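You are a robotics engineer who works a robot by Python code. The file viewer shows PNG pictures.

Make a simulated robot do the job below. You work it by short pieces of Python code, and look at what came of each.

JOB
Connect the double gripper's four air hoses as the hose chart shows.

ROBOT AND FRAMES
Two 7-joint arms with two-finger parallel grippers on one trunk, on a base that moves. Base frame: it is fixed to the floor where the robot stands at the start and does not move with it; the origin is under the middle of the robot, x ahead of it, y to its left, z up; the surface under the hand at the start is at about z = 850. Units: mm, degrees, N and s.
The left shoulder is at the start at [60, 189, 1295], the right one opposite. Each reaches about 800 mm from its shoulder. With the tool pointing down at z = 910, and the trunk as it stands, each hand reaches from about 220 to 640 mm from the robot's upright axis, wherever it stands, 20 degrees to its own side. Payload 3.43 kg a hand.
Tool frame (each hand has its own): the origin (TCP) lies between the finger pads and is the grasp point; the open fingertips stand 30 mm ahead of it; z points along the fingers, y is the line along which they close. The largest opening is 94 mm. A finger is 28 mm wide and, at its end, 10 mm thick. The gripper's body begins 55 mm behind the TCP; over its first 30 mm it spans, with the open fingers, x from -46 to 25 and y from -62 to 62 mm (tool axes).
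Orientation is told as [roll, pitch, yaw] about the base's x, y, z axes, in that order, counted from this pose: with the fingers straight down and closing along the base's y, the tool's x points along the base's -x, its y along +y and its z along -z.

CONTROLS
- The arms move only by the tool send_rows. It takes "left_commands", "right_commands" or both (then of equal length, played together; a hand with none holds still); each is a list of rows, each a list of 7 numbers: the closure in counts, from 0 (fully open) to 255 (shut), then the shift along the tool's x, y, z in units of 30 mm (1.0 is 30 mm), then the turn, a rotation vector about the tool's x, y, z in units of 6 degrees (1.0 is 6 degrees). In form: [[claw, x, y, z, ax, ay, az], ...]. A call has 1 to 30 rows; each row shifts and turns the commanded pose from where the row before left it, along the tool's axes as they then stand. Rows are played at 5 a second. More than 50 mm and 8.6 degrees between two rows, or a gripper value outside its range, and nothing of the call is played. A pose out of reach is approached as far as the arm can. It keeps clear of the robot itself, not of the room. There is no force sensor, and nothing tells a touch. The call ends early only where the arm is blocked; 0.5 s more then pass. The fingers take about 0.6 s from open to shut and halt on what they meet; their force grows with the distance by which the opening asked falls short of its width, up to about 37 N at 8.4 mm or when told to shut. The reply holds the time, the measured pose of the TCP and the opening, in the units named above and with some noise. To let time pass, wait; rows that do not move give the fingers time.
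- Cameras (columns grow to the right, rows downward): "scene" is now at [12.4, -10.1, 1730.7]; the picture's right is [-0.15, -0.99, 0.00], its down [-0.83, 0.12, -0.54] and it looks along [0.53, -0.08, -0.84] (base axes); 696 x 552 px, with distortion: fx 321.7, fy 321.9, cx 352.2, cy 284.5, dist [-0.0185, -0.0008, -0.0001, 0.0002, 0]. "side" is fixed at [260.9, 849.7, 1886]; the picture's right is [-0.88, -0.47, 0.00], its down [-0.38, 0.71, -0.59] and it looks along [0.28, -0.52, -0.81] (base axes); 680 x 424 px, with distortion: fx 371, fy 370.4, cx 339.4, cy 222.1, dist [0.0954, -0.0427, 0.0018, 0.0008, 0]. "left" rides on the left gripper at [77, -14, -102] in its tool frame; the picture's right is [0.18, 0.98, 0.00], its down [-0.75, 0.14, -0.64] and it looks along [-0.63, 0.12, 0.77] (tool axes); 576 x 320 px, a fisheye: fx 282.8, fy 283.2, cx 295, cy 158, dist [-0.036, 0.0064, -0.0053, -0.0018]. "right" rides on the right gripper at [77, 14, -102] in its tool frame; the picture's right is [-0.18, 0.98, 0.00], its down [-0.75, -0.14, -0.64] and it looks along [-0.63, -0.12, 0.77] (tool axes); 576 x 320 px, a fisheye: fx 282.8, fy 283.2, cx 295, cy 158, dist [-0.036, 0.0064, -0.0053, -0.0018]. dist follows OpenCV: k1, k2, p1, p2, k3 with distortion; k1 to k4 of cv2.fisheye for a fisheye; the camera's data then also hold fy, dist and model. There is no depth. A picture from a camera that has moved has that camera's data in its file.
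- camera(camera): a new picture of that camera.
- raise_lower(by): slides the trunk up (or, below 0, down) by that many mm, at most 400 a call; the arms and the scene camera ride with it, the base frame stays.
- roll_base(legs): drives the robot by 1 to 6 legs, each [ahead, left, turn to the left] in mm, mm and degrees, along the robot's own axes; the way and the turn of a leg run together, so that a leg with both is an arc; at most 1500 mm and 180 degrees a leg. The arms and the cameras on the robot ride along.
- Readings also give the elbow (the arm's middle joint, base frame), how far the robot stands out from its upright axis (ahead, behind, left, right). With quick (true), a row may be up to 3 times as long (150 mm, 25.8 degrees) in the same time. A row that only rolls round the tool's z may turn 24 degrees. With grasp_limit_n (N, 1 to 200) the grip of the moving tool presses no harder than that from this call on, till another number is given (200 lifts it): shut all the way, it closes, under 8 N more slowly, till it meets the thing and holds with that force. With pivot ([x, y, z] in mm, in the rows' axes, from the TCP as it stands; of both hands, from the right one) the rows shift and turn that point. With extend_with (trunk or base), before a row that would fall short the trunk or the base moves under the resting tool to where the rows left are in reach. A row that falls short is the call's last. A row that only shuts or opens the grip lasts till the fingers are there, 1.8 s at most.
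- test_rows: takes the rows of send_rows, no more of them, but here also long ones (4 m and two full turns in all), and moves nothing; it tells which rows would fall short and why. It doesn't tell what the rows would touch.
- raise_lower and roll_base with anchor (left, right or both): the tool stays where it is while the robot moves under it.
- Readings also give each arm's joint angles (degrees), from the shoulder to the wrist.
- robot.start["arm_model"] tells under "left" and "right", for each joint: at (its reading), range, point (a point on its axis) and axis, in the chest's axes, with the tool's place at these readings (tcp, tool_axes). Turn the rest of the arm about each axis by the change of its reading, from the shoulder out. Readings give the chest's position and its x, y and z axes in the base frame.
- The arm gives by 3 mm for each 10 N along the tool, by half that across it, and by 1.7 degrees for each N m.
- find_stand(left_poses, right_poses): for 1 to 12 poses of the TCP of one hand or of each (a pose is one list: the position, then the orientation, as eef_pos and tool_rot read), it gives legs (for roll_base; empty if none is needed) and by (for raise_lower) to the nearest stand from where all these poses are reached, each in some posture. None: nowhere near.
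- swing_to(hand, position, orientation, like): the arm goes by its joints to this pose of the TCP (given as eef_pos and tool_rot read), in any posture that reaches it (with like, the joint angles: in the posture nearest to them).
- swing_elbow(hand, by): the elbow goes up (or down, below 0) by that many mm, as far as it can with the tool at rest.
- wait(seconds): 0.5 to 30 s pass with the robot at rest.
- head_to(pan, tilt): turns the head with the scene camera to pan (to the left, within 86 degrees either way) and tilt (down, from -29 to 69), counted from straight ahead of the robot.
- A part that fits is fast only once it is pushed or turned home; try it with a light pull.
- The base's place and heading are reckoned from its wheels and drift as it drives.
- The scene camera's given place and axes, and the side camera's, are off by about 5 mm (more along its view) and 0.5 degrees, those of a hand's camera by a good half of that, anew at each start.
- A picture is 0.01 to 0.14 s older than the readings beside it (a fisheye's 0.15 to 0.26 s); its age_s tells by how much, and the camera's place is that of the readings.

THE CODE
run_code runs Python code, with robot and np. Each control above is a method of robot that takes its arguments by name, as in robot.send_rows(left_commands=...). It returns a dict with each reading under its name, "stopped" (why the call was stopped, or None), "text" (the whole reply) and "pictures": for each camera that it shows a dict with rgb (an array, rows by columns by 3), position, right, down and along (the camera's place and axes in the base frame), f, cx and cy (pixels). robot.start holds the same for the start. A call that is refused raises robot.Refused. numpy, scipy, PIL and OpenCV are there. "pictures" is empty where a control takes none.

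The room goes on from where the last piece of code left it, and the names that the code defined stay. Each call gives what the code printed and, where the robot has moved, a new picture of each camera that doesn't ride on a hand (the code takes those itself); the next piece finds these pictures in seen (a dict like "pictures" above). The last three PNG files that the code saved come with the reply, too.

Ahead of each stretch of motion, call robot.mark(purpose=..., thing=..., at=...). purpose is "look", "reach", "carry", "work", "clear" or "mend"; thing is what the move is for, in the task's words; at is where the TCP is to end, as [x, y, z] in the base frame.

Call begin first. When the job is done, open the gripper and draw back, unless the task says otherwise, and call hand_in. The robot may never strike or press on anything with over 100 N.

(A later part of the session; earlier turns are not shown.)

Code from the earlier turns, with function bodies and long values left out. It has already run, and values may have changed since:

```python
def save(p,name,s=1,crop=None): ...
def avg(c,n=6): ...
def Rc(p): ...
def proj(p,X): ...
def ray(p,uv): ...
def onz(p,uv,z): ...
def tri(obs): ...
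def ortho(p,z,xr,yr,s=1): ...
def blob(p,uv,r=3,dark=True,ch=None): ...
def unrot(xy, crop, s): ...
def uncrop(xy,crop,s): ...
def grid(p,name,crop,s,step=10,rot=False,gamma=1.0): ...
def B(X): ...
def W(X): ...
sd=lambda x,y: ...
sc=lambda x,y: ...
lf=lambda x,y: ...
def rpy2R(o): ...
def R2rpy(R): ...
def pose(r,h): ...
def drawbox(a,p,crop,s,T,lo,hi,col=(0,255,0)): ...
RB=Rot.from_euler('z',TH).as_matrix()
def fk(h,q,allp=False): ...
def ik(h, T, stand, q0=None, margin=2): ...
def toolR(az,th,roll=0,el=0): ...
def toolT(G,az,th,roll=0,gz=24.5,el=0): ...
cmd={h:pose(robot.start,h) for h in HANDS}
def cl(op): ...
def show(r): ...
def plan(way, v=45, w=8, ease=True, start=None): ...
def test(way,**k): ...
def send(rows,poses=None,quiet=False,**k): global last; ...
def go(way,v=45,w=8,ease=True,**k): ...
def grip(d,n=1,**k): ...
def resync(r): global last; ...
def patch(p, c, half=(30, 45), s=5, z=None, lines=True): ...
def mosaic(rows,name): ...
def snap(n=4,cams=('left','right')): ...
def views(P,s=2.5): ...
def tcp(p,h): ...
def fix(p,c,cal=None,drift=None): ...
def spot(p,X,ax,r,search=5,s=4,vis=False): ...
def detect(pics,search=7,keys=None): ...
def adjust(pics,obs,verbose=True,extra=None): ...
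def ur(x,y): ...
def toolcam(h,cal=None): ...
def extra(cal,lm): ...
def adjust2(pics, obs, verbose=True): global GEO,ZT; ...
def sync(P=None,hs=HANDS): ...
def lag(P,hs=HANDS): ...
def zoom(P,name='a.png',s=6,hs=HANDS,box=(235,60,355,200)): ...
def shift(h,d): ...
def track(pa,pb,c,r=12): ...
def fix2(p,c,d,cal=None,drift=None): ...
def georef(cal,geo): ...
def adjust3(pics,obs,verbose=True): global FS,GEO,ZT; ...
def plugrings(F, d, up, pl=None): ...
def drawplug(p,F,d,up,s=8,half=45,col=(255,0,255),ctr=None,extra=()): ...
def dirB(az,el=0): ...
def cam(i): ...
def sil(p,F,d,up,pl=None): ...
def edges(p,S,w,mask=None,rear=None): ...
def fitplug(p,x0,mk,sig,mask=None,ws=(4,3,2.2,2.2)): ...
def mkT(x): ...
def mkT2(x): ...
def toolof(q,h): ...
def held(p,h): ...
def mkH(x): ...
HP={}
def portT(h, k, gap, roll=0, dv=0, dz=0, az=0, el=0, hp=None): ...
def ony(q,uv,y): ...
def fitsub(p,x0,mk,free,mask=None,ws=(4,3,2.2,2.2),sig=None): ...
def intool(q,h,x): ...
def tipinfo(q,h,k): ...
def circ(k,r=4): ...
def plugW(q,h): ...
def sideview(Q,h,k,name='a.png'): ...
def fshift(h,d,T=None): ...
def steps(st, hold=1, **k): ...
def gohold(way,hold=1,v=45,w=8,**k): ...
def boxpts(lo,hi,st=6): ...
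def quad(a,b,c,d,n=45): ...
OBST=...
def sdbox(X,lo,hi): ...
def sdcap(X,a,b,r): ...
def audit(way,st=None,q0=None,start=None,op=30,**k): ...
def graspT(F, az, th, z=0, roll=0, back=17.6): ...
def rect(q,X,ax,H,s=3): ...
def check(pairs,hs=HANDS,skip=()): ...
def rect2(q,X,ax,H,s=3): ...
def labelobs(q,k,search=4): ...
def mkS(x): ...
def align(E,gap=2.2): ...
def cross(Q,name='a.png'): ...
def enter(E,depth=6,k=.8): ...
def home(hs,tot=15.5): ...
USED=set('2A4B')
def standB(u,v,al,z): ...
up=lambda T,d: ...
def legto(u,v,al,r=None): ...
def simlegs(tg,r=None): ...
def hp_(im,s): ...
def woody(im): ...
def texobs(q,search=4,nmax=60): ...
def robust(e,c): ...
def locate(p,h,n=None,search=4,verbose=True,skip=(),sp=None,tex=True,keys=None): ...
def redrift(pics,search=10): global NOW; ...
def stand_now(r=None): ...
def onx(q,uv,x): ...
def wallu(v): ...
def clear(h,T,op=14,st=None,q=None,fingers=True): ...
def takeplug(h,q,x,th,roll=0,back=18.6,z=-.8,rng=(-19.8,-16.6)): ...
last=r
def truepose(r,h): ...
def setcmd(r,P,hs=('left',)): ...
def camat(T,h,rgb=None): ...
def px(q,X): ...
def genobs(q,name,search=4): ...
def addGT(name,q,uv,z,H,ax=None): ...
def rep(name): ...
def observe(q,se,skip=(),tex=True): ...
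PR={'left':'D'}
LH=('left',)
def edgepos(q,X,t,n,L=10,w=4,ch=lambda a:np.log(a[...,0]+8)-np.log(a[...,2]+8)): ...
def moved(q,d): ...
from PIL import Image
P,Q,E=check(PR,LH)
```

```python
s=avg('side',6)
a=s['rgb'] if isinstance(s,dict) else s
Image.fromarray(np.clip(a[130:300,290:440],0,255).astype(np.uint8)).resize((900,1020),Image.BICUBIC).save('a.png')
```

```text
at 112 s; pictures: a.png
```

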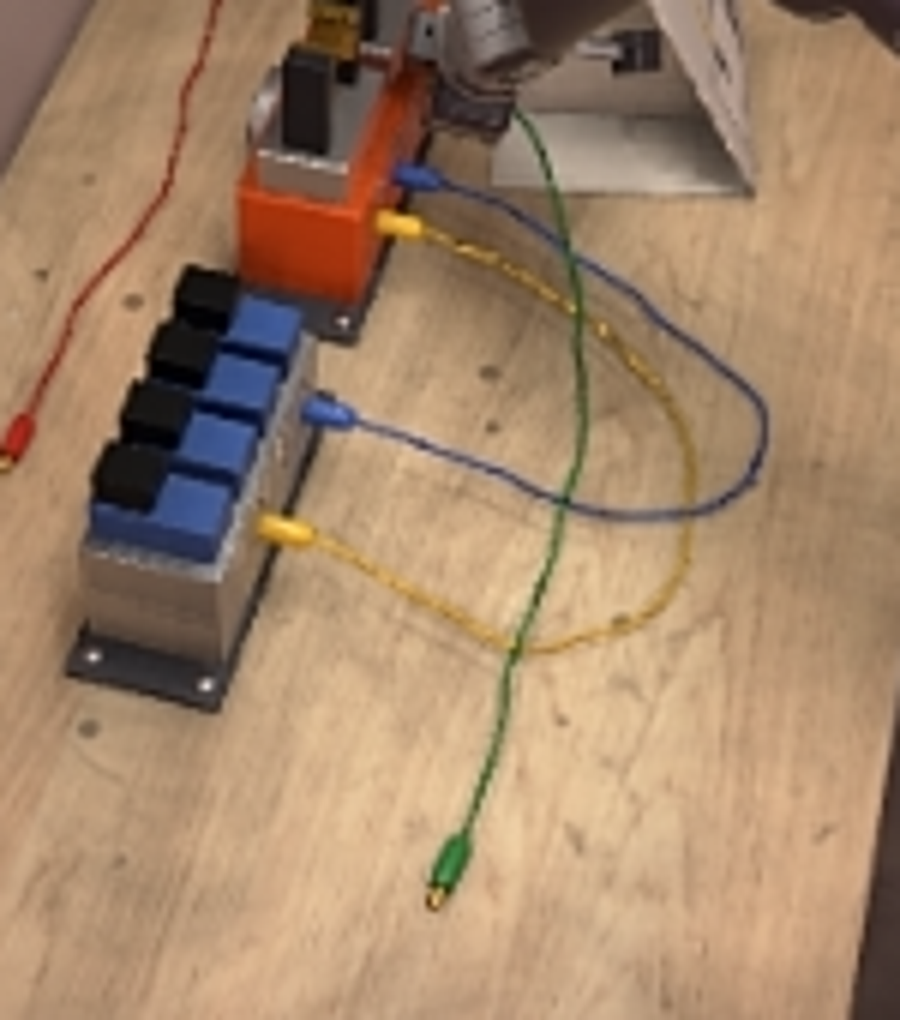

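```python
cs=dict(cam(4));cs['rgb']=s['rgb']
px=lambda x,y:(290+(x+.5)/6-.5,130+(y+.5)/6-.5)
for p_ in [(434,905),(440,884),(460,840),(490,770),(515,655)]:
    print(p_,B(onz(cs,px(*p_),856.9)))
Image.fromarray(patch(cs,(500,230,856.9),half=(60,70),s=6)).save('a.png')
print(stand_now(), last['left_joint angles'])
```

```text
(434, 905) [504.88 255.53 856.9 ]
(440, 884) [505.02 242.97 856.9 ]
(460, 840) [501.61 214.96 856.9 ]
(490, 770) [496.95 169.06 856.9 ]
(515, 655) [501.76  93.03 856.9 ]
(np.float64(-58.88052191234205), np.float64(162.88918275368448), np.float64(-76.86453871292369), 1201.9) [53.1, 68.4, 4.1, 69.0, 75.9, 20.3, -29.6]
at 112 s; pictures: a.png
```

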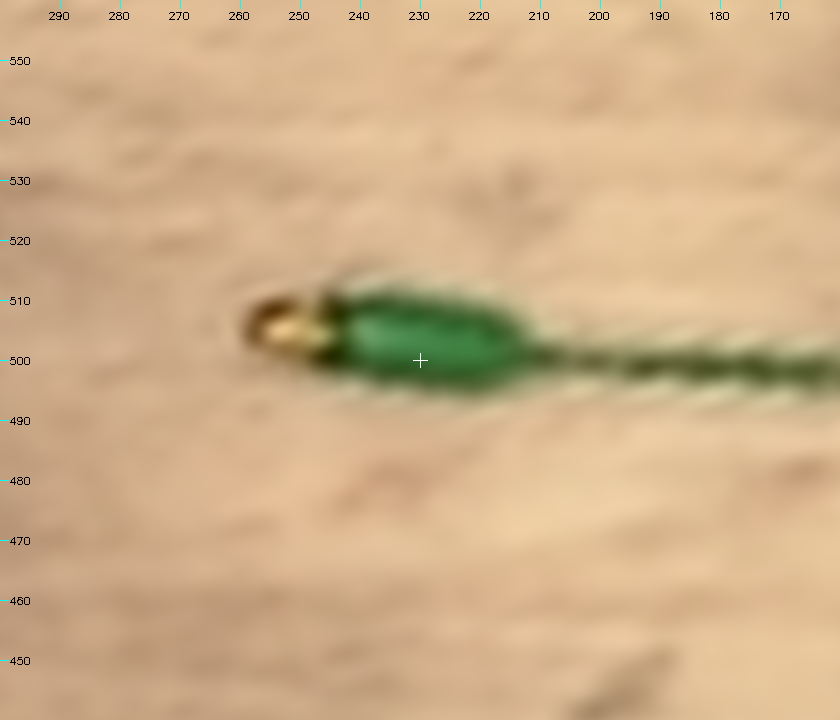

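```python
xg=np.array([504.8,244.,856.9,84.])
T0=fshift('left',[1.8,0,0])
Ta=(T0[0]-T0[1][:,2]*22+W([-4,0,0]),T0[1])
Tb=portT('left','D',32,roll=-36,dv=60,dz=55)
Tc=toolT((560,-110,1000),14,12,-20)
Td=toolT((520,80,975),52,10,-4)
Tg=graspT(xg[:2],xg[3],10)
way={'left':[(Ta,None),(Tb,None),(Tc,30),(Td,30),(up(Tg,[0,-14,62]),30),(up(Tg,[0,0,24]),30)]}
st={'left':T0}
_=audit(way,start=st,op=28)
print(clear('left',cmd['left'],28,stand_now(),last['left_joint angles']))
test(way)
print({k:len(v) for k,v in OBST.items()})
```

```text
left 17 rows {'chart': (28, 'cam', 0), 'valve': (98, 'f-', 7), 'orange': (11, 'f-', 0), 'wall': (259, 'bump', 0)} ik err 0.0 j6 [ 6. 21.] q end [ 99.  41.  21. 108. -54.  12. 125.]
{'chart': (16, 'cam'), 'valve': (132, 'j6'), 'orange': (5, 'f-'), 'wall': (253, 'bump')}
17 rows; every row is in reach
{'chart': 6150, 'valve': 4918, 'orange': 5614}
at 112 s; pictures: scene, side
```

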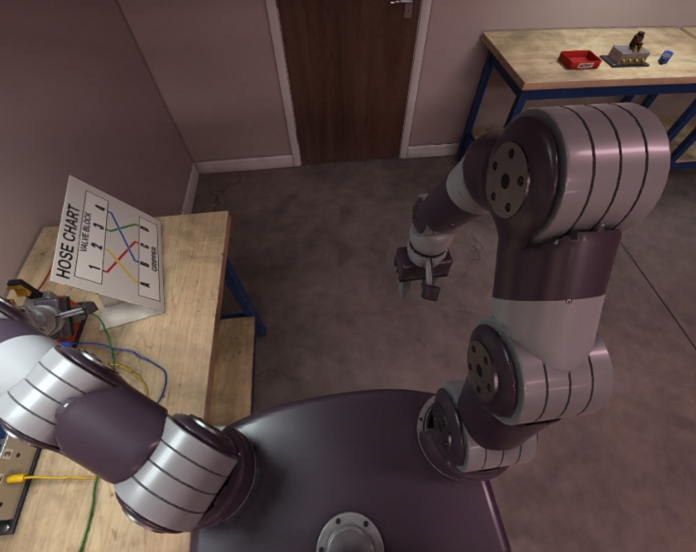

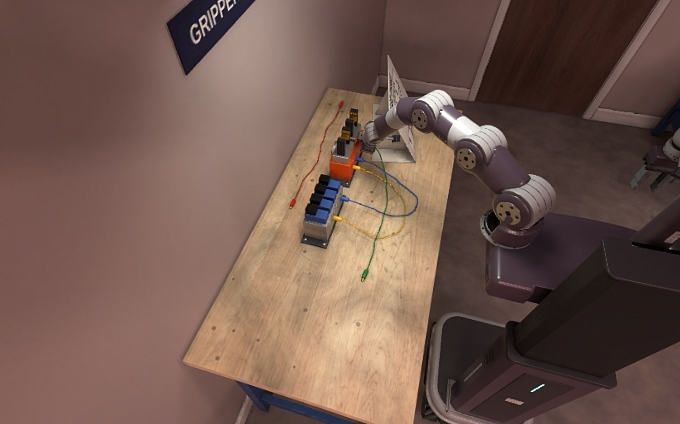

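```python
robot.mark(purpose='clear',thing='green plug in port D',at=[float(v) for v in Tb[0]])
r=steps({'left':[(T0,None),(T0,28)]},hold=1,quiet=True)
r=gohold({'left':[(Ta,None),(Tb,30)]},hold=1,v=32)
USED.add('D')
P=snap(cams=LH);q,d=locate(P['left'],'left');KS='D'
x,n,e=fitsub(q,[0]*5,mkS,[0,1]);print(x,n,e)
Image.fromarray(P['left']['rgb']).resize((1152,640),Image.LANCZOS).save('a.png')
Image.fromarray(drawplug(q,*mkS(x))).save('b.png')
```

```text
t 114.4 stopped: None base [-58.4, 165.0, -77.1] chest z 1202.2
  left B [ 598.2  -225.28  975.9 ] rot [-36.6, -10.5, 19.3] open 29.7 err [-2.41 -0.69  0.54] [ 0.11  0.   -0.06] q [57.1, 47.7, 14.6, 86.2, 91.2, 21.7, -49.5]
  right B [-208.18 -184.26 1076.3 ] rot [-0.2, -0.2, -76.7] open 39.8 err [-2.14 -4.61  0.4 ] [-0.    0.1  -0.19] q [1.3, 8.2, 14.9, 124.9, -0.3, 31.7, -1.3]
left dpose [ 0.44  1.35 -1.53] [ 0.04  0.   -0.06] +- [0.22 0.16 0.18] k1:0.1 3:0.2 LC:0.1 C:0.2 foot:0.4 plateL:1.0 boltL:1.7 vplateR:0.7 cornerR:0.6 tex 6 0.37
[ 0.45 -0.49  0.    0.    0.  ] 51 0.16764538454673517
at 114 s; pictures: scene, side, a.png, b.png
```

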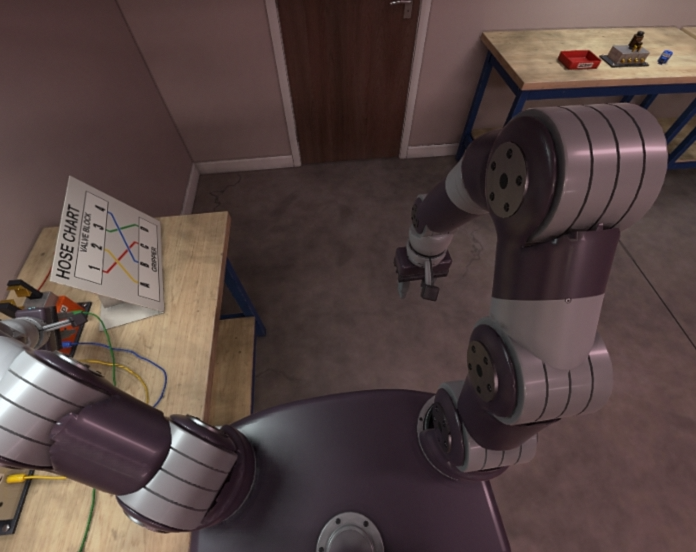

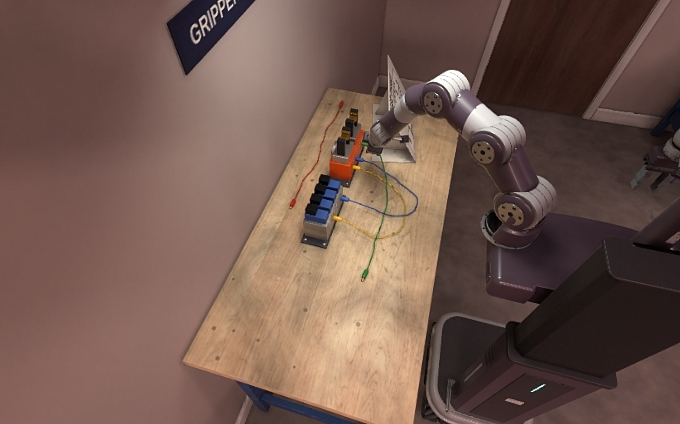

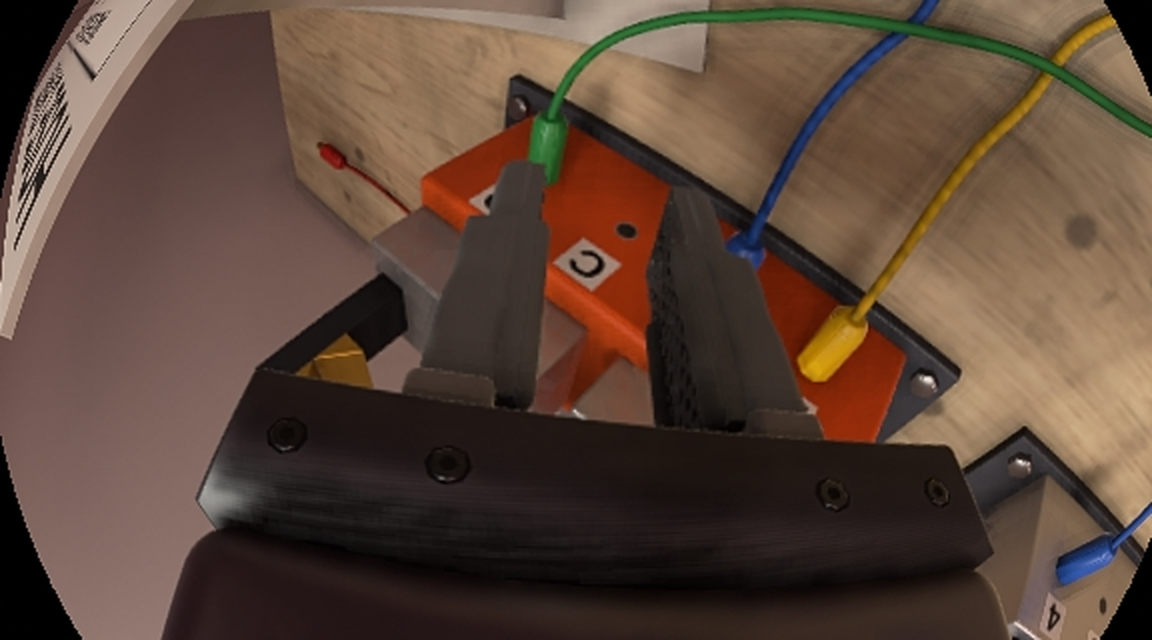

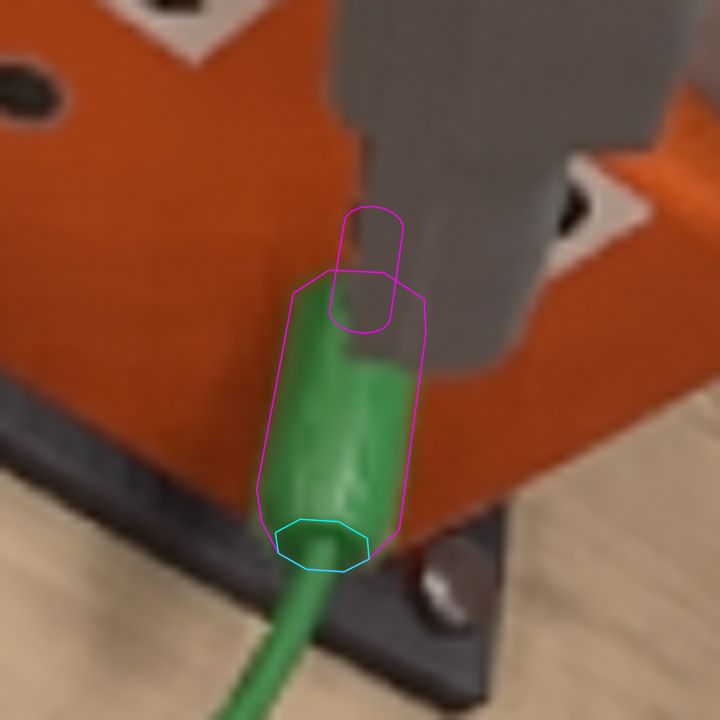

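```python
qD_after=q
robot.mark(purpose='reach',thing='loose green plug',at=[float(v) for v in Tg[0]])
way={'left':[(Tc,30),(Td,30),(up(Tg,[0,-14,62]),30),(up(Tg,[0,0,25]),30)]}
r=gohold(way,hold=2)
P=snap(cams=LH);q,d=locate(P['left'],'left')
x,n,e=fitsub(q,xg,mkT,[0,1,3],ws=(8,6,4,3,2.2,2.2));print(x,n,e,intool(q,'left',x))
Image.fromarray(P['left']['rgb']).resize((1152,640),Image.LANCZOS).save('a.png')
Image.fromarray(drawplug(q,*mkT(x))).save('b.png')
```

```text
t 118.4 stopped: None base [-58.4, 165.0, -77.1] chest z 1203.2
  left B [498.31 222.   908.4 ] rot [-0.1, -9.9, 94.6] open 29.7 err [-4.19 -0.18  1.82] [-0.11 -0.09 -0.42] q [99.3, 46.6, 8.4, 117.7, -66.3, 10.2, 137.9]
  right B [-207.7  -183.34 1073.9 ] rot [-0.2, -0.3, -76.7] open 39.8 err [-1.65 -3.69 -2.  ] [-0.1   0.1  -0.19] q [1.4, 7.8, 15.9, 124.3, -0.2, 31.7, -1.3]
left dpose [-0.28  1.36 -0.27] [-0.06  0.03  0.07] +- [0.24 0.26 0.3 ] k4:0.3 k11:0.4 k13:0.2 k16:0.4 tex 17 0.14
[504.23 244.12 856.9   83.02] 91 0.09690461187892321 [-12.21  -1.52  53.96   9.91  -0.8 ]
at 118 s; pictures: scene, side, a.png, b.png
```

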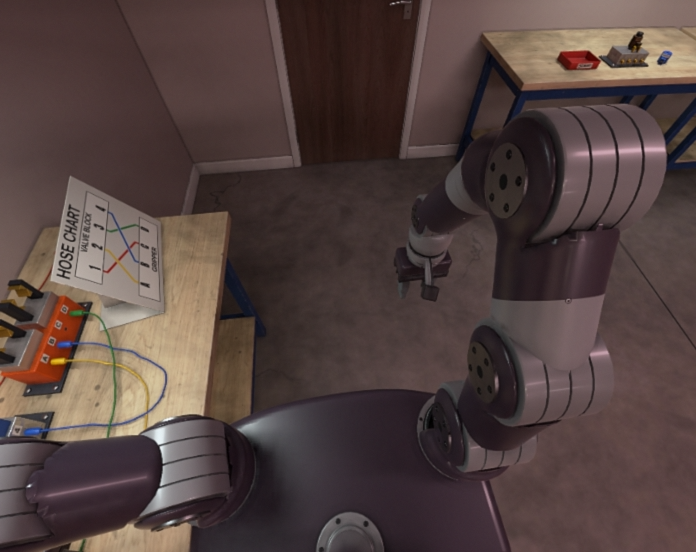

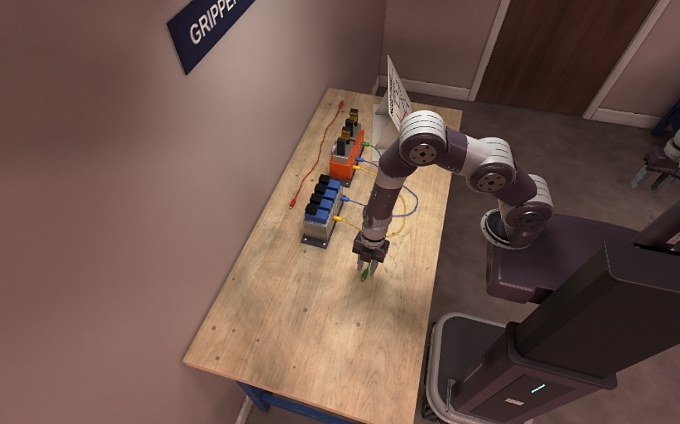

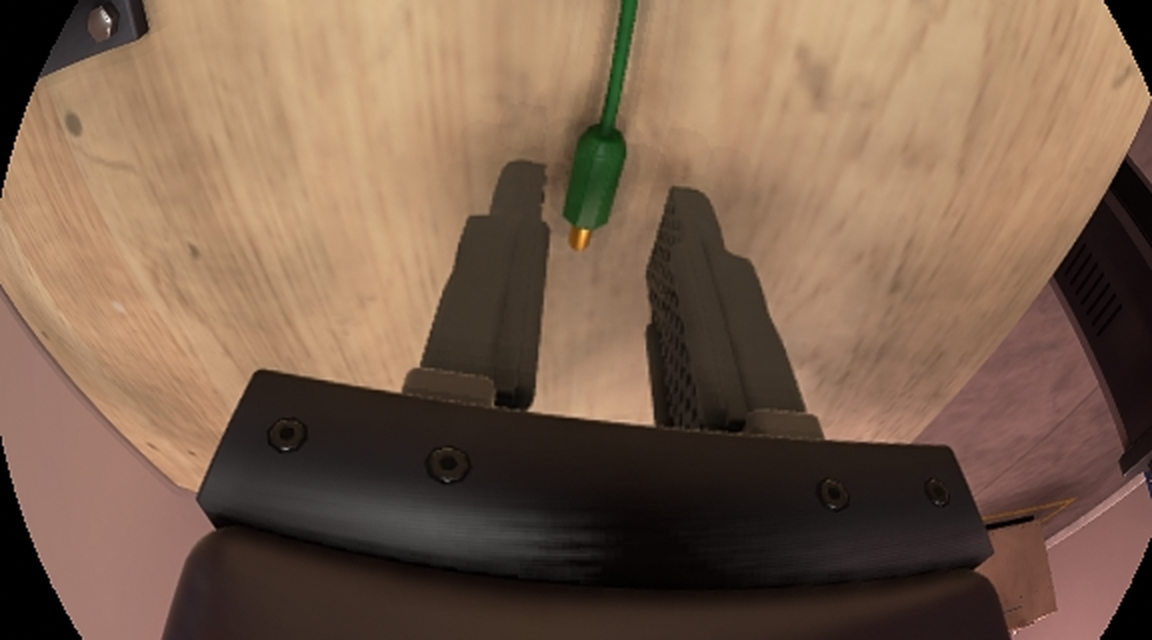

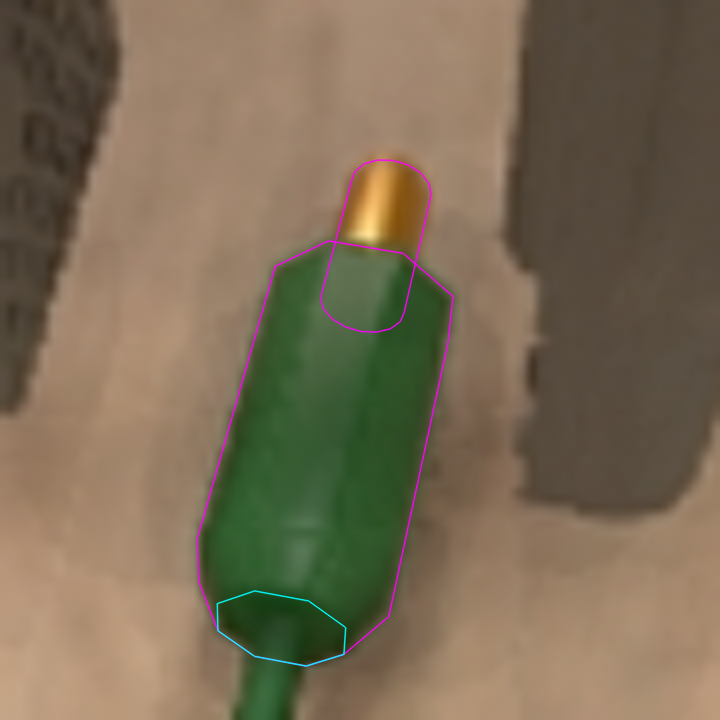

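```python
res=takeplug('left',q,x,10)
print(last['left_gripper'] if 'left_gripper' in last else [k for k in last if 'left' in k])
```

```text
left dpose [-0.26  1.66 -0.17] [-0.12  0.07  0.07] +- [0.22 0.25 0.26] k4:0.3 k11:0.5 k13:0.4 k16:0.4 tex 12 0.21
[503.9  244.03 856.9   83.93] 90 0.3 tool [-17.98   1.1   28.21   9.93   0.61] lag [0.91 0.14 0.81]
t 120.0 stopped: None base [-58.4, 165.0, -77.1] chest z 1203.0
  left B [501.89 220.49 881.6 ] rot [0.0, -10.0, 94.1] open 12.5 err [ 0.45 -0.86  0.82] [ 0.   -0.    0.08] q [99.0, 47.4, 16.3, 110.4, -73.7, 9.7, 145.2]
  right B [-207.7  -183.34 1073.8 ] rot [-0.2, -0.2, -76.7] open 39.8 err [-1.65 -3.69 -2.1 ] [-0.    0.1  -0.19] q [1.3, 7.8, 15.9, 124.3, -0.3, 31.7, -1.3]
left dpose [-0.17  1.39 -0.24] [-0.07  0.04  0.07] +- [0.22 0.25 0.26] k4:0.3 k11:0.3 k13:0.4 k16:0.3 tex 13 0.16
closed [-18.34   1.3   28.17   9.95   0.66] [502.47 221.1  881.48]
HP [-18.16   0.    28.19   9.94   0.  ]
['left_eef_pos', 'left_tool_rot', 'left_opening', 'left_joint angles', 'left_elbow', "left joints allow a turn about the tool's z of", 'trunk travel left (down, up)']
at 120 s; pictures: scene, side, a.png
```

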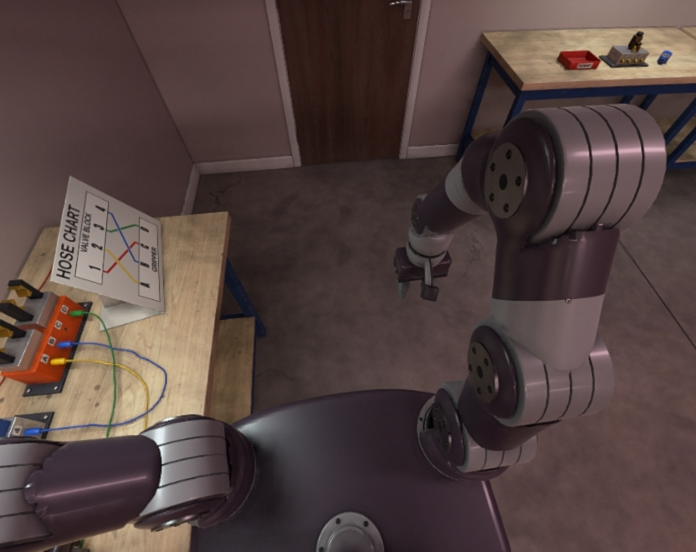

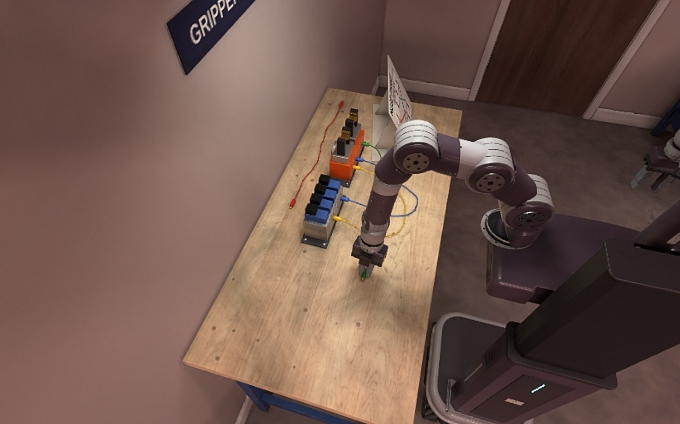

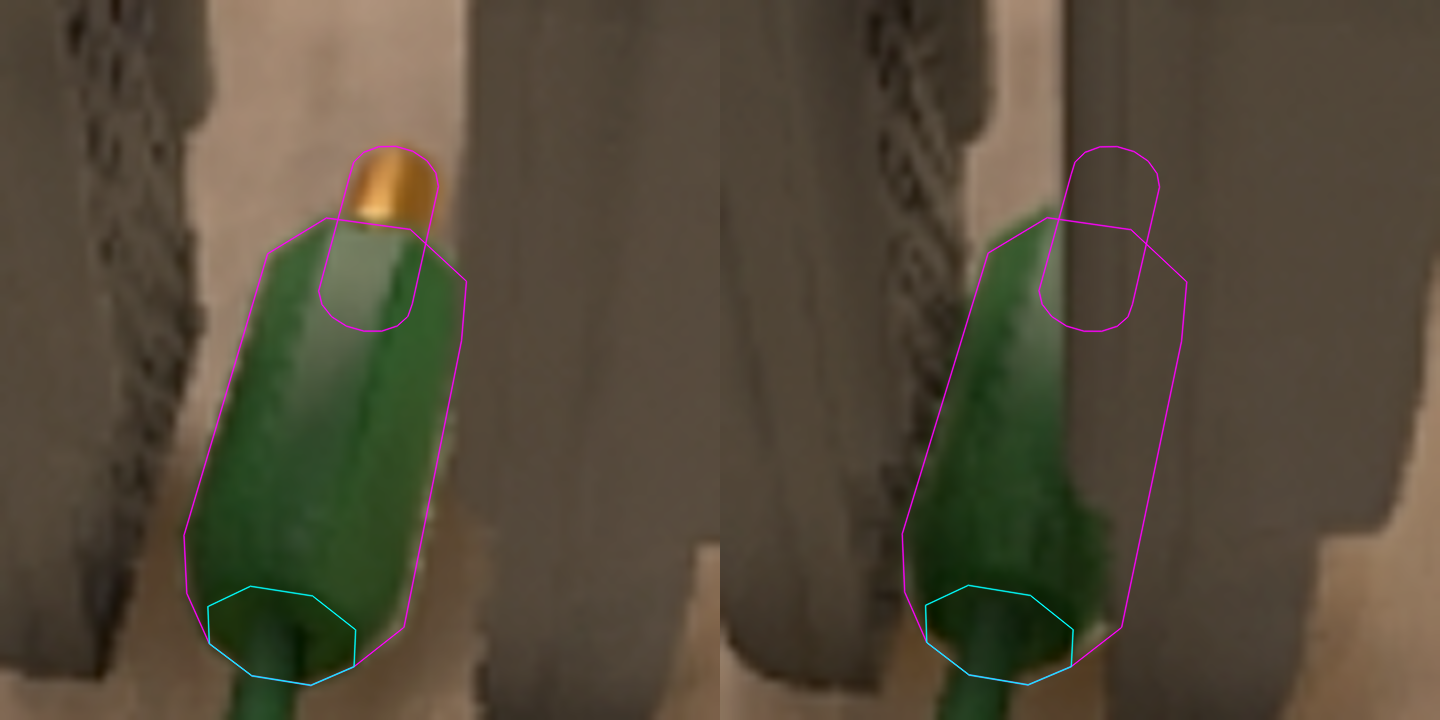

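```python
HP['left']=np.array([-18.25,0,27.6,10.,0])
q2,x=res;cmd['left']=toolof(q2,'left')
Tp=portT('left','3',17.5)
way={'left':[(up(cmd['left'],[0,-6,34]),None),(toolT((520,150,935),56,10),None),(toolT((556,62,938),16,10),None),(portT('left','3',40,dz=10),None),(Tp,None)]}
_=audit(way,op=13,v=40,w=7.5)
robot.mark(purpose='carry',thing='green plug to port 3',at=[float(v) for v in Tp[0]])
r=gohold(way,hold=2,v=40,w=7.5)
PR={'left':'3'}
P,Q,E=check(PR,LH)
Image.fromarray(P['left']['rgb']).resize((1152,640),Image.LANCZOS).save('a.png')
Image.fromarray(drawplug(held(P['left'],'left'),*mkH(HP['left']))).save('b.png')
```

```text
left 14 rows {'chart': (251, 'j6', 12), 'valve': (17, 'bump', 13), 'orange': (127, 'housing', 13), 'wall': (263, 'bump', 13)} ik err 0.0 j6 [ 9. 15.] q end [ 76.  61. -12. 107.  -9.  15.  20.]
t 123.3 stopped: None base [-58.4, 165.0, -77.1] chest z 1203.3
  left B [612.25  32.47 922.9 ] rot [0.3, -9.7, 11.2] open 12.5 err [-1.92 -2.48 -1.49] [ 0.29  0.3  -0.4 ] q [75.7, 60.3, -11.2, 107.4, -9.8, 14.1, 21.6]
  right B [-207.2  -183.94 1075.6 ] rot [-0.2, -0.2, -76.8] open 39.8 err [-1.16 -4.29 -0.3 ] [-0.    0.1  -0.29] q [1.4, 7.8, 15.9, 124.3, -0.2, 31.7, -1.5]
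left dpose [ 1.69  1.84 -0.93] [-0.04  0.02 -0.03] +- [0.13 0.14 0.12] k5:0.1 k11:0.1 k12:0.2 k13:0.3 k14:0.0 k16:0.1 L1:0.1 1:0.1 L4:0.1 LA:0.2 tex 21 0.12
left 3 tip-port (in,left,up) [-4.93 -1.01 -2.85] axis az,el [-0.34 -0.3 ]
at 123 s; pictures: scene, side, a.png, b.png
```

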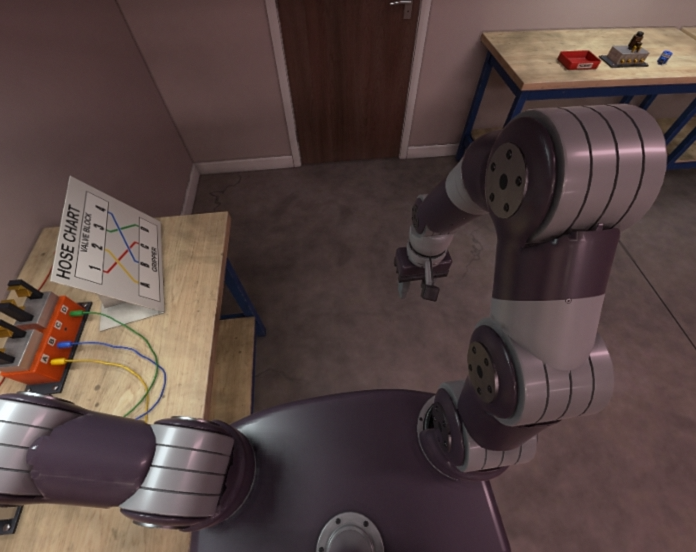

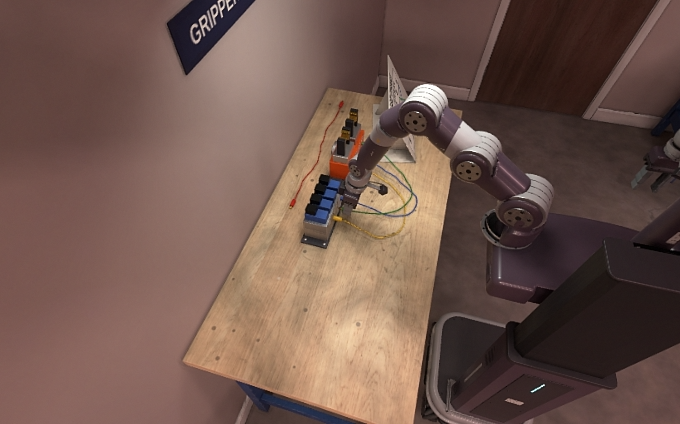

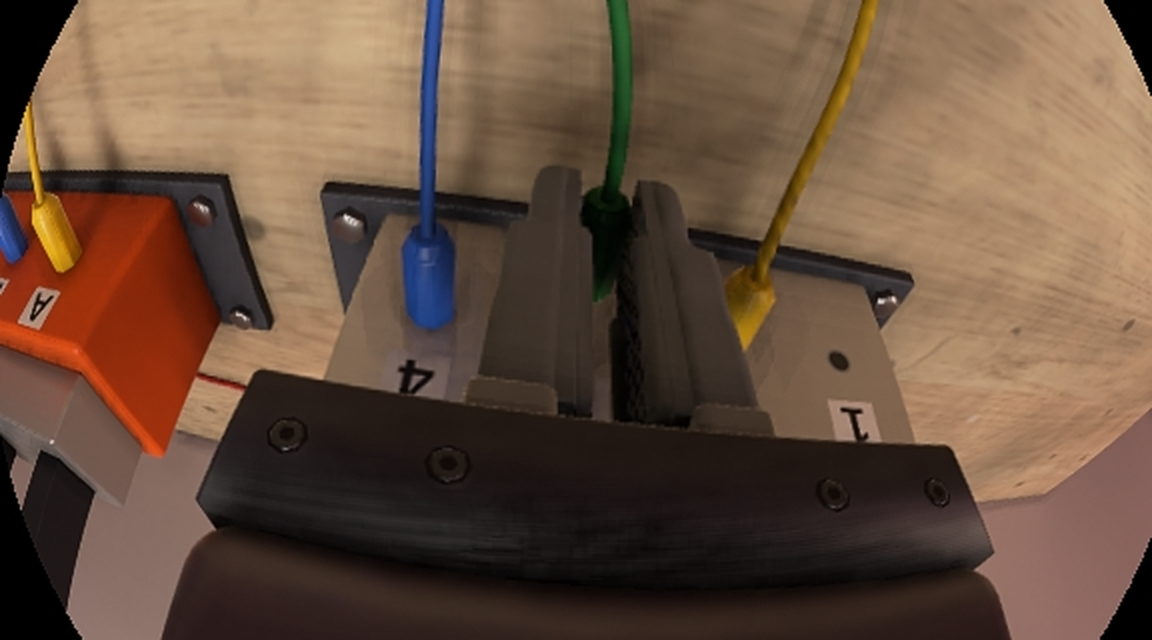

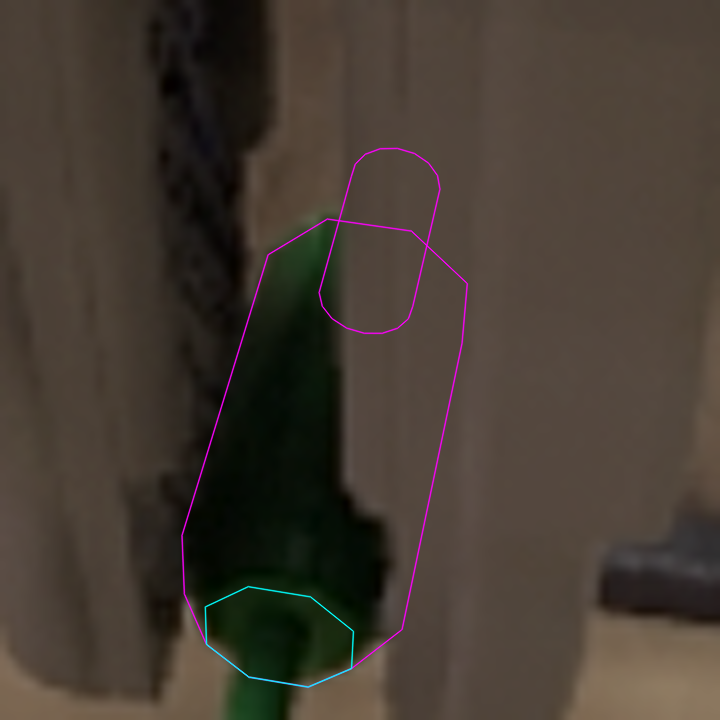

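```python
print(clear('left',portT('left','3',0),13))
V=OBST['valve']@RB
for z0 in range(940,995,6):
    m=(V[:,2]>=z0)&(V[:,2]<z0+6)&(abs(V[:,1]-35)<30)
    if m.any(): print(z0,V[m,0].min().round(1))
T=portT('left','3',0)
for c in [(-46,0,-55),(-46,0,-100),(-28,0,-56)]: print(c,B(T[0]+T[1]@np.array(c)))
s=avg('side',6)
Image.fromarray(s['rgb'][150:250,295:395]).resize((900,900),Image.BICUBIC).save('a.png')
```

```text
{'chart': (253, 'j6'), 'valve': (3, 'f-'), 'orange': (124, 'housing'), 'wall': (246, 'bump')}
940 654.0
946 658.0
952 658.0
958 658.0
964 658.0
970 658.0
976 688.0
982 688.0
988 688.0
(-46, 0, -55) [667.41  35.56 986.54]
(-46, 0, -100) [ 659.6    35.47 1030.85]
(-28, 0, -56) [649.51  35.35 984.4 ]
at 123 s; pictures: a.png
```

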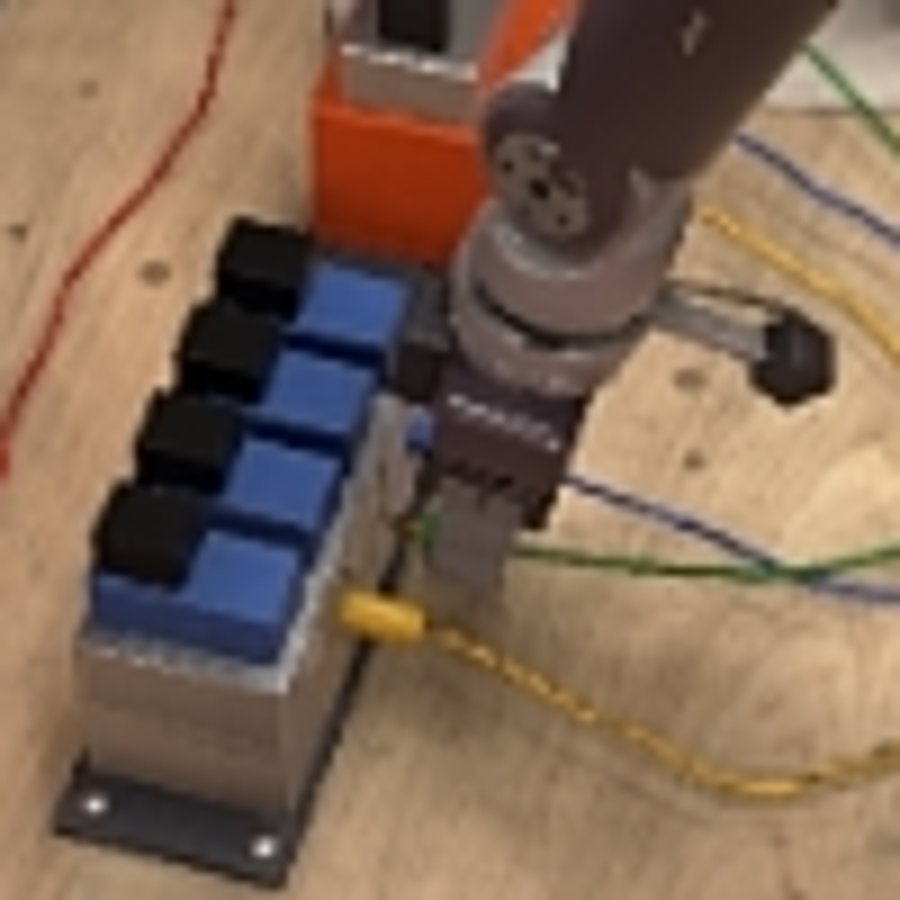

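```python
robot.mark(purpose='work',thing='green plug into port 3',at=[float(v) for v in portT('left','3',0)[0]])
r=align(E)
P,Q,E=check(PR,LH)
if max(abs(E['left'][1]),abs(E['left'][2]))<1.3:
    r=enter(E);P,Q,E=check(PR,LH)
Image.fromarray(P['left']['rgb']).resize((1152,640),Image.LANCZOS).save('a.png')
```

```text
t 124.4 stopped: None base [-58.4, 165.0, -77.1] chest z 1203.3
  left B [617.43  34.52 925.4 ] rot [0.4, -9.7, 11.0] open 12.5 err [ 0.54 -1.47 -1.84] [ 0.39  0.3  -0.58] q [76.0, 60.3, -11.4, 106.7, -9.0, 15.1, 20.6]
  right B [-206.91 -184.   1075.7 ] rot [-0.2, -0.2, -76.7] open 39.8 err [-0.87 -4.35 -0.2 ] [-0.    0.1  -0.19] q [1.4, 7.8, 15.9, 124.3, -0.2, 31.7, -1.4]
left dpose [ 1.23  0.3  -0.82] [-0.02  0.01 -0.01] +- [0.12 0.14 0.12] k5:0.1 k11:0.1 k12:0.1 k13:0.2 k14:0.0 k16:0.1 L1:0.1 1:0.1 L4:0.2 LA:0.1 tex 21 0.11
left 3 tip-port (in,left,up) [-1.26  0.97  0.51] axis az,el [-0.29 -0.23]
t 125.9 stopped: None base [-58.5, 165.0, -77.1] chest z 1203.3
  left B [622.98  34.26 925.5 ] rot [0.5, -9.4, 11.1] open 12.5 err [-1.17 -1.04 -1.33] [ 0.49  0.6  -0.47] q [76.0, 61.3, -11.8, 104.6, -8.2, 16.9, 19.8]
  right B [-206.85 -183.71 1075.8 ] rot [-0.2, -0.2, -76.7] open 39.8 err [-0.81 -4.06 -0.1 ] [-0.    0.1  -0.19] q [1.3, 7.8, 15.9, 124.3, -0.3, 31.7, -1.3]
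left dpose [ 0.66  0.11 -0.18] [-0.02  0.01 -0.05] +- [0.12 0.14 0.12] k5:0.1 k11:0.1 k12:0.2 k13:0.3 k14:0.0 k16:0.2 L1:0.0 1:0.1 L4:0.3 LA:0.1 tex 20 0.12
left 3 tip-port (in,left,up) [ 4.07  0.06 -0.29] axis az,el [-0.16 -0.67]
at 126 s; pictures: scene, side, a.png
```

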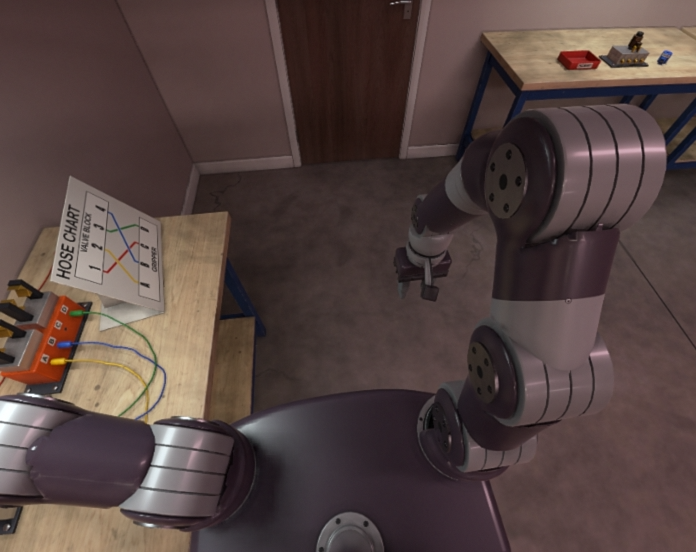

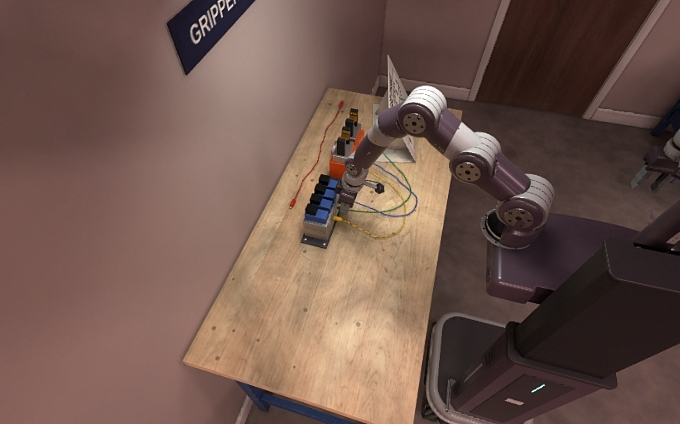

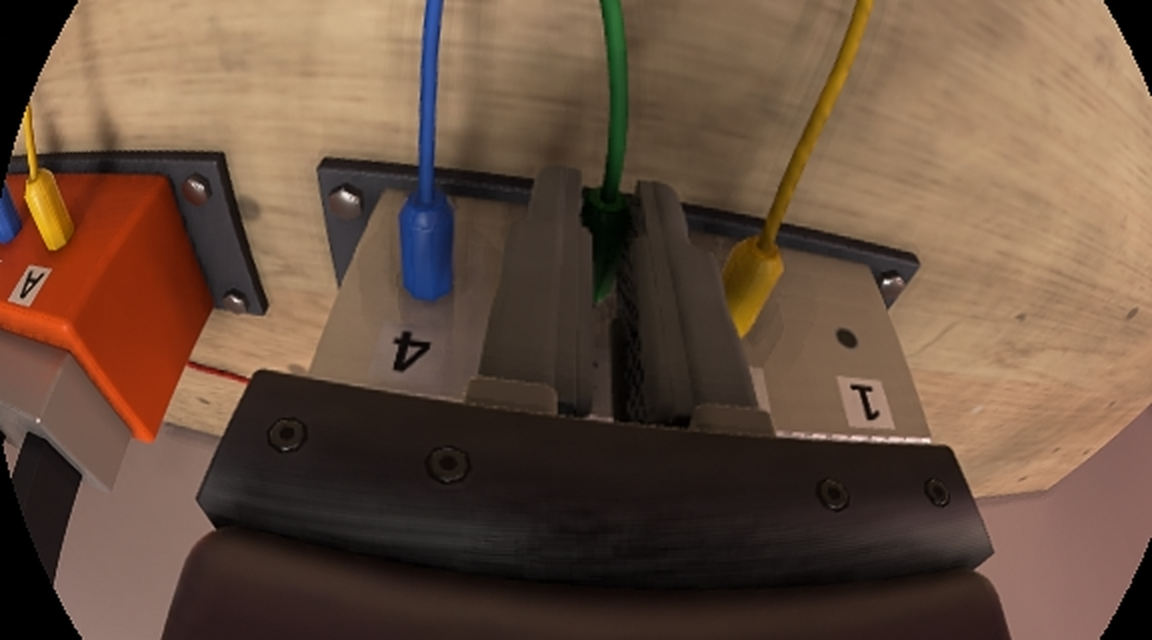

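```python
r=home(LH,16)
P,Q,E=check(PR,LH)
print(E, B(cmd['left'][0])-B(toolof(Q['left'],'left')[0]))
Image.fromarray(P['left']['rgb']).resize((1152,640),Image.LANCZOS).save('a.png')
Image.fromarray(drawplug(held(P['left'],'left'),*mkH(HP['left']))).save('b.png')
```

```text
t 127.5 stopped: None base [-58.6, 164.9, -77.2] chest z 1202.6
  left B [629.28  33.14 924.5 ] rot [0.5, -8.6, 11.1] open 12.5 err [-10.87  -2.35  -3.43] [ 0.48  1.4  -0.47] q [76.4, 63.0, -12.3, 101.1, -6.3, 20.2, 17.4]
  right B [-210.25 -183.35 1074.9 ] rot [-0.1, -0.2, -76.7] open 39.8 err [-4.2 -3.7 -1. ] [ 0.   -0.   -0.19] q [1.3, 7.8, 15.9, 124.3, -0.3, 31.7, -1.3]
left dpose [ 1.25  1.32 -0.77] [ 0.04 -0.05 -0.07] +- [0.18 0.18 0.21] k11:0.1 k12:0.1 k13:0.2 k14:0.1 k16:0.1 L1:0.1 1:0.1 L4:0.1 tex 17 0.18
left 3 tip-port (in,left,up) [11.92 -0.13 -0.2 ] axis az,el [-0.28 -1.48]
{'left': array([11.92, -0.13, -0.2 ])} [8.33 0.49 2.84]
at 128 s; pictures: scene, side, a.png, b.png
```

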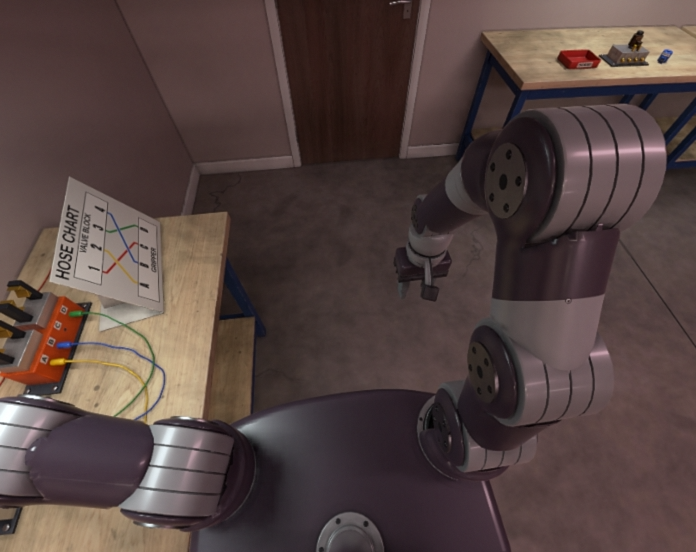

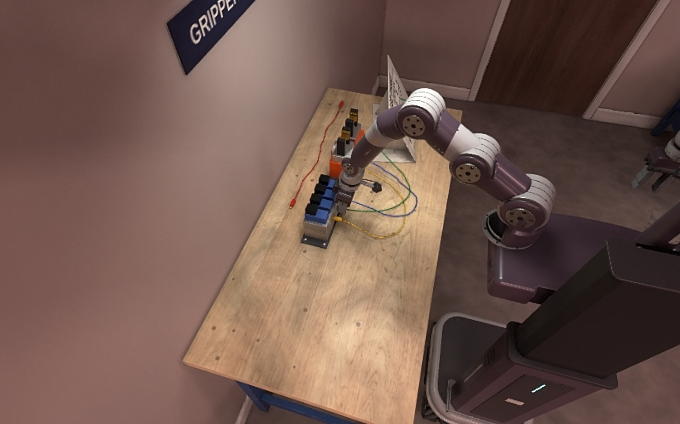

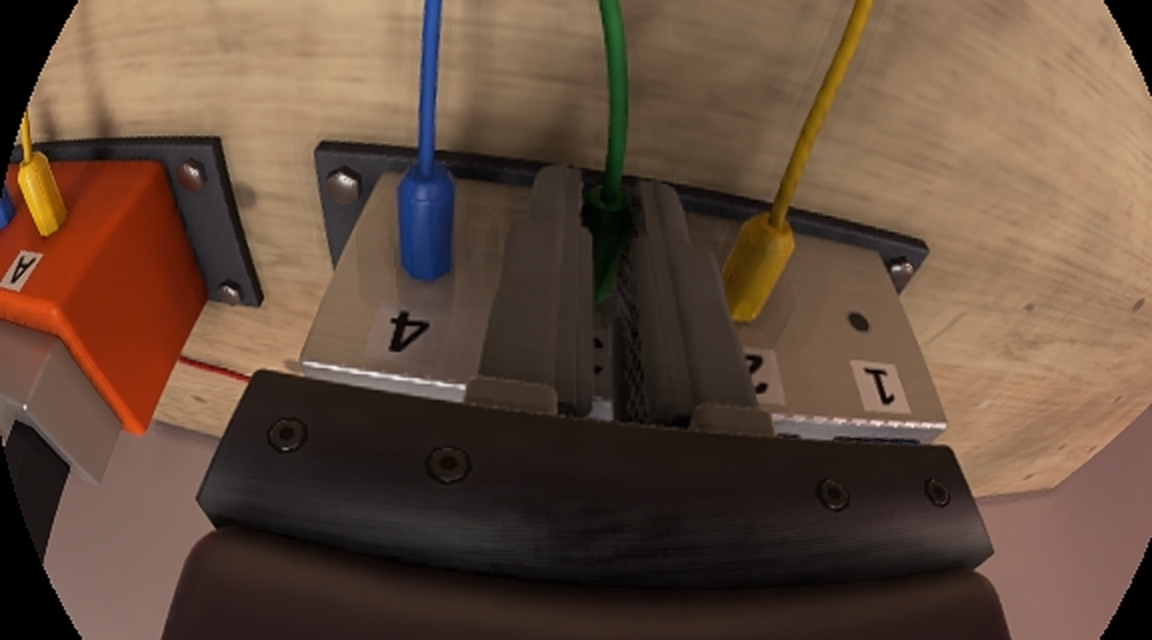

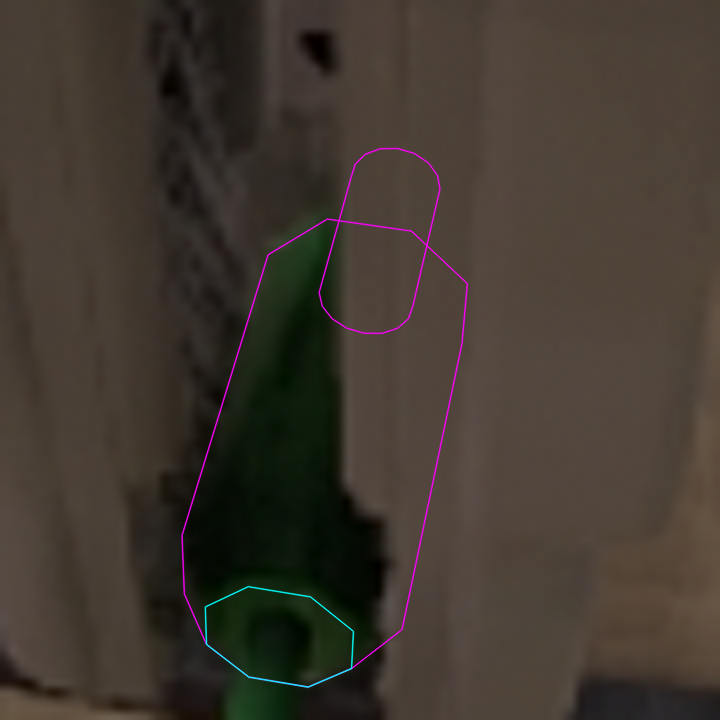

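```python
r=steps({'left':[(fshift('left',[2.2,0,-.3]),None)]},hold=2)
P,Q,E=check(PR,LH);e1=E['left'][0]
lag=B(cmd['left'][0])-B(toolof(Q['left'],'left')[0]);print(lag)
if e1<12.5:
    bk=lag[0]+2.2
    robot.mark(purpose='work',thing='light pull on the green plug in port 3',at=[float(v) for v in fshift('left',[-bk,0,0])[0]])
    r=steps({'left':[(fshift('left',[-bk*f,0,-1.6*f]),None) for f in (.4,.8,1)]},hold=2)
    P,Q,E=check(PR,LH)
    print(E, B(cmd['left'][0])-B(toolof(Q['left'],'left')[0]))
Image.fromarray(P['left']['rgb']).resize((1152,640),Image.LANCZOS).save('a.png')
```

```text
t 128.2 stopped: None base [-58.5, 165.0, -77.1] chest z 1202.6
  left B [629.38  33.12 924.6 ] rot [0.6, -8.4, 11.1] open 12.5 err [-12.97  -2.39  -3.03] [ 0.58  1.6  -0.45] q [76.5, 63.2, -12.4, 100.7, -6.1, 20.7, 17.2]
  right B [-210.78 -183.45 1074.8 ] rot [-0.1, -0.2, -76.6] open 39.8 err [-4.73 -3.8  -1.1 ] [ 0.   -0.   -0.09] q [1.3, 7.8, 15.9, 124.3, -0.3, 31.7, -1.3]
left dpose [ 1.43  0.84 -0.99] [-0.03 -0.01 -0.09] +- [0.18 0.18 0.21] k11:0.1 k12:0.1 k13:0.2 k14:0.1 k16:0.1 L1:0.1 1:0.1 L4:0.1 tex 16 0.15
left 3 tip-port (in,left,up) [11.95 -0.09 -0.21] axis az,el [-0.25 -1.61]
[10.45  0.5   2.47]
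t 129.3 stopped: None base [-58.2, 165.0, -77.1] chest z 1202.4
  left B [630.68  32.46 924.7 ] rot [0.4, -9.7, 11.2] open 12.5 err [ 0.98 -2.91 -1.33] [ 0.39  0.3  -0.38] q [76.2, 61.9, -11.7, 103.0, -8.0, 17.4, 19.4]
  right B [-206.87 -183.8  1076.5 ] rot [-0.2, -0.2, -76.6] open 39.8 err [-0.83 -4.15  0.6 ] [-0.    0.1  -0.09] q [1.3, 7.8, 15.9, 124.3, -0.3, 31.7, -1.3]
left dpose [ 1.68 -1.   -1.79] [-0.01 -0.02 -0.09] +- [0.18 0.19 0.2 ] k11:0.0 k12:0.0 k13:0.0 k14:0.1 k16:0.1 L1:0.1 1:0.1 L4:0.2 tex 16 0.17
left 3 tip-port (in,left,up) [12.03 -0.04 -0.1 ] axis az,el [-0.19 -0.18]
{'left': array([12.03, -0.04, -0.1 ])} [-1.67  0.28  1.64]
at 129 s; pictures: scene, side, a.png
```

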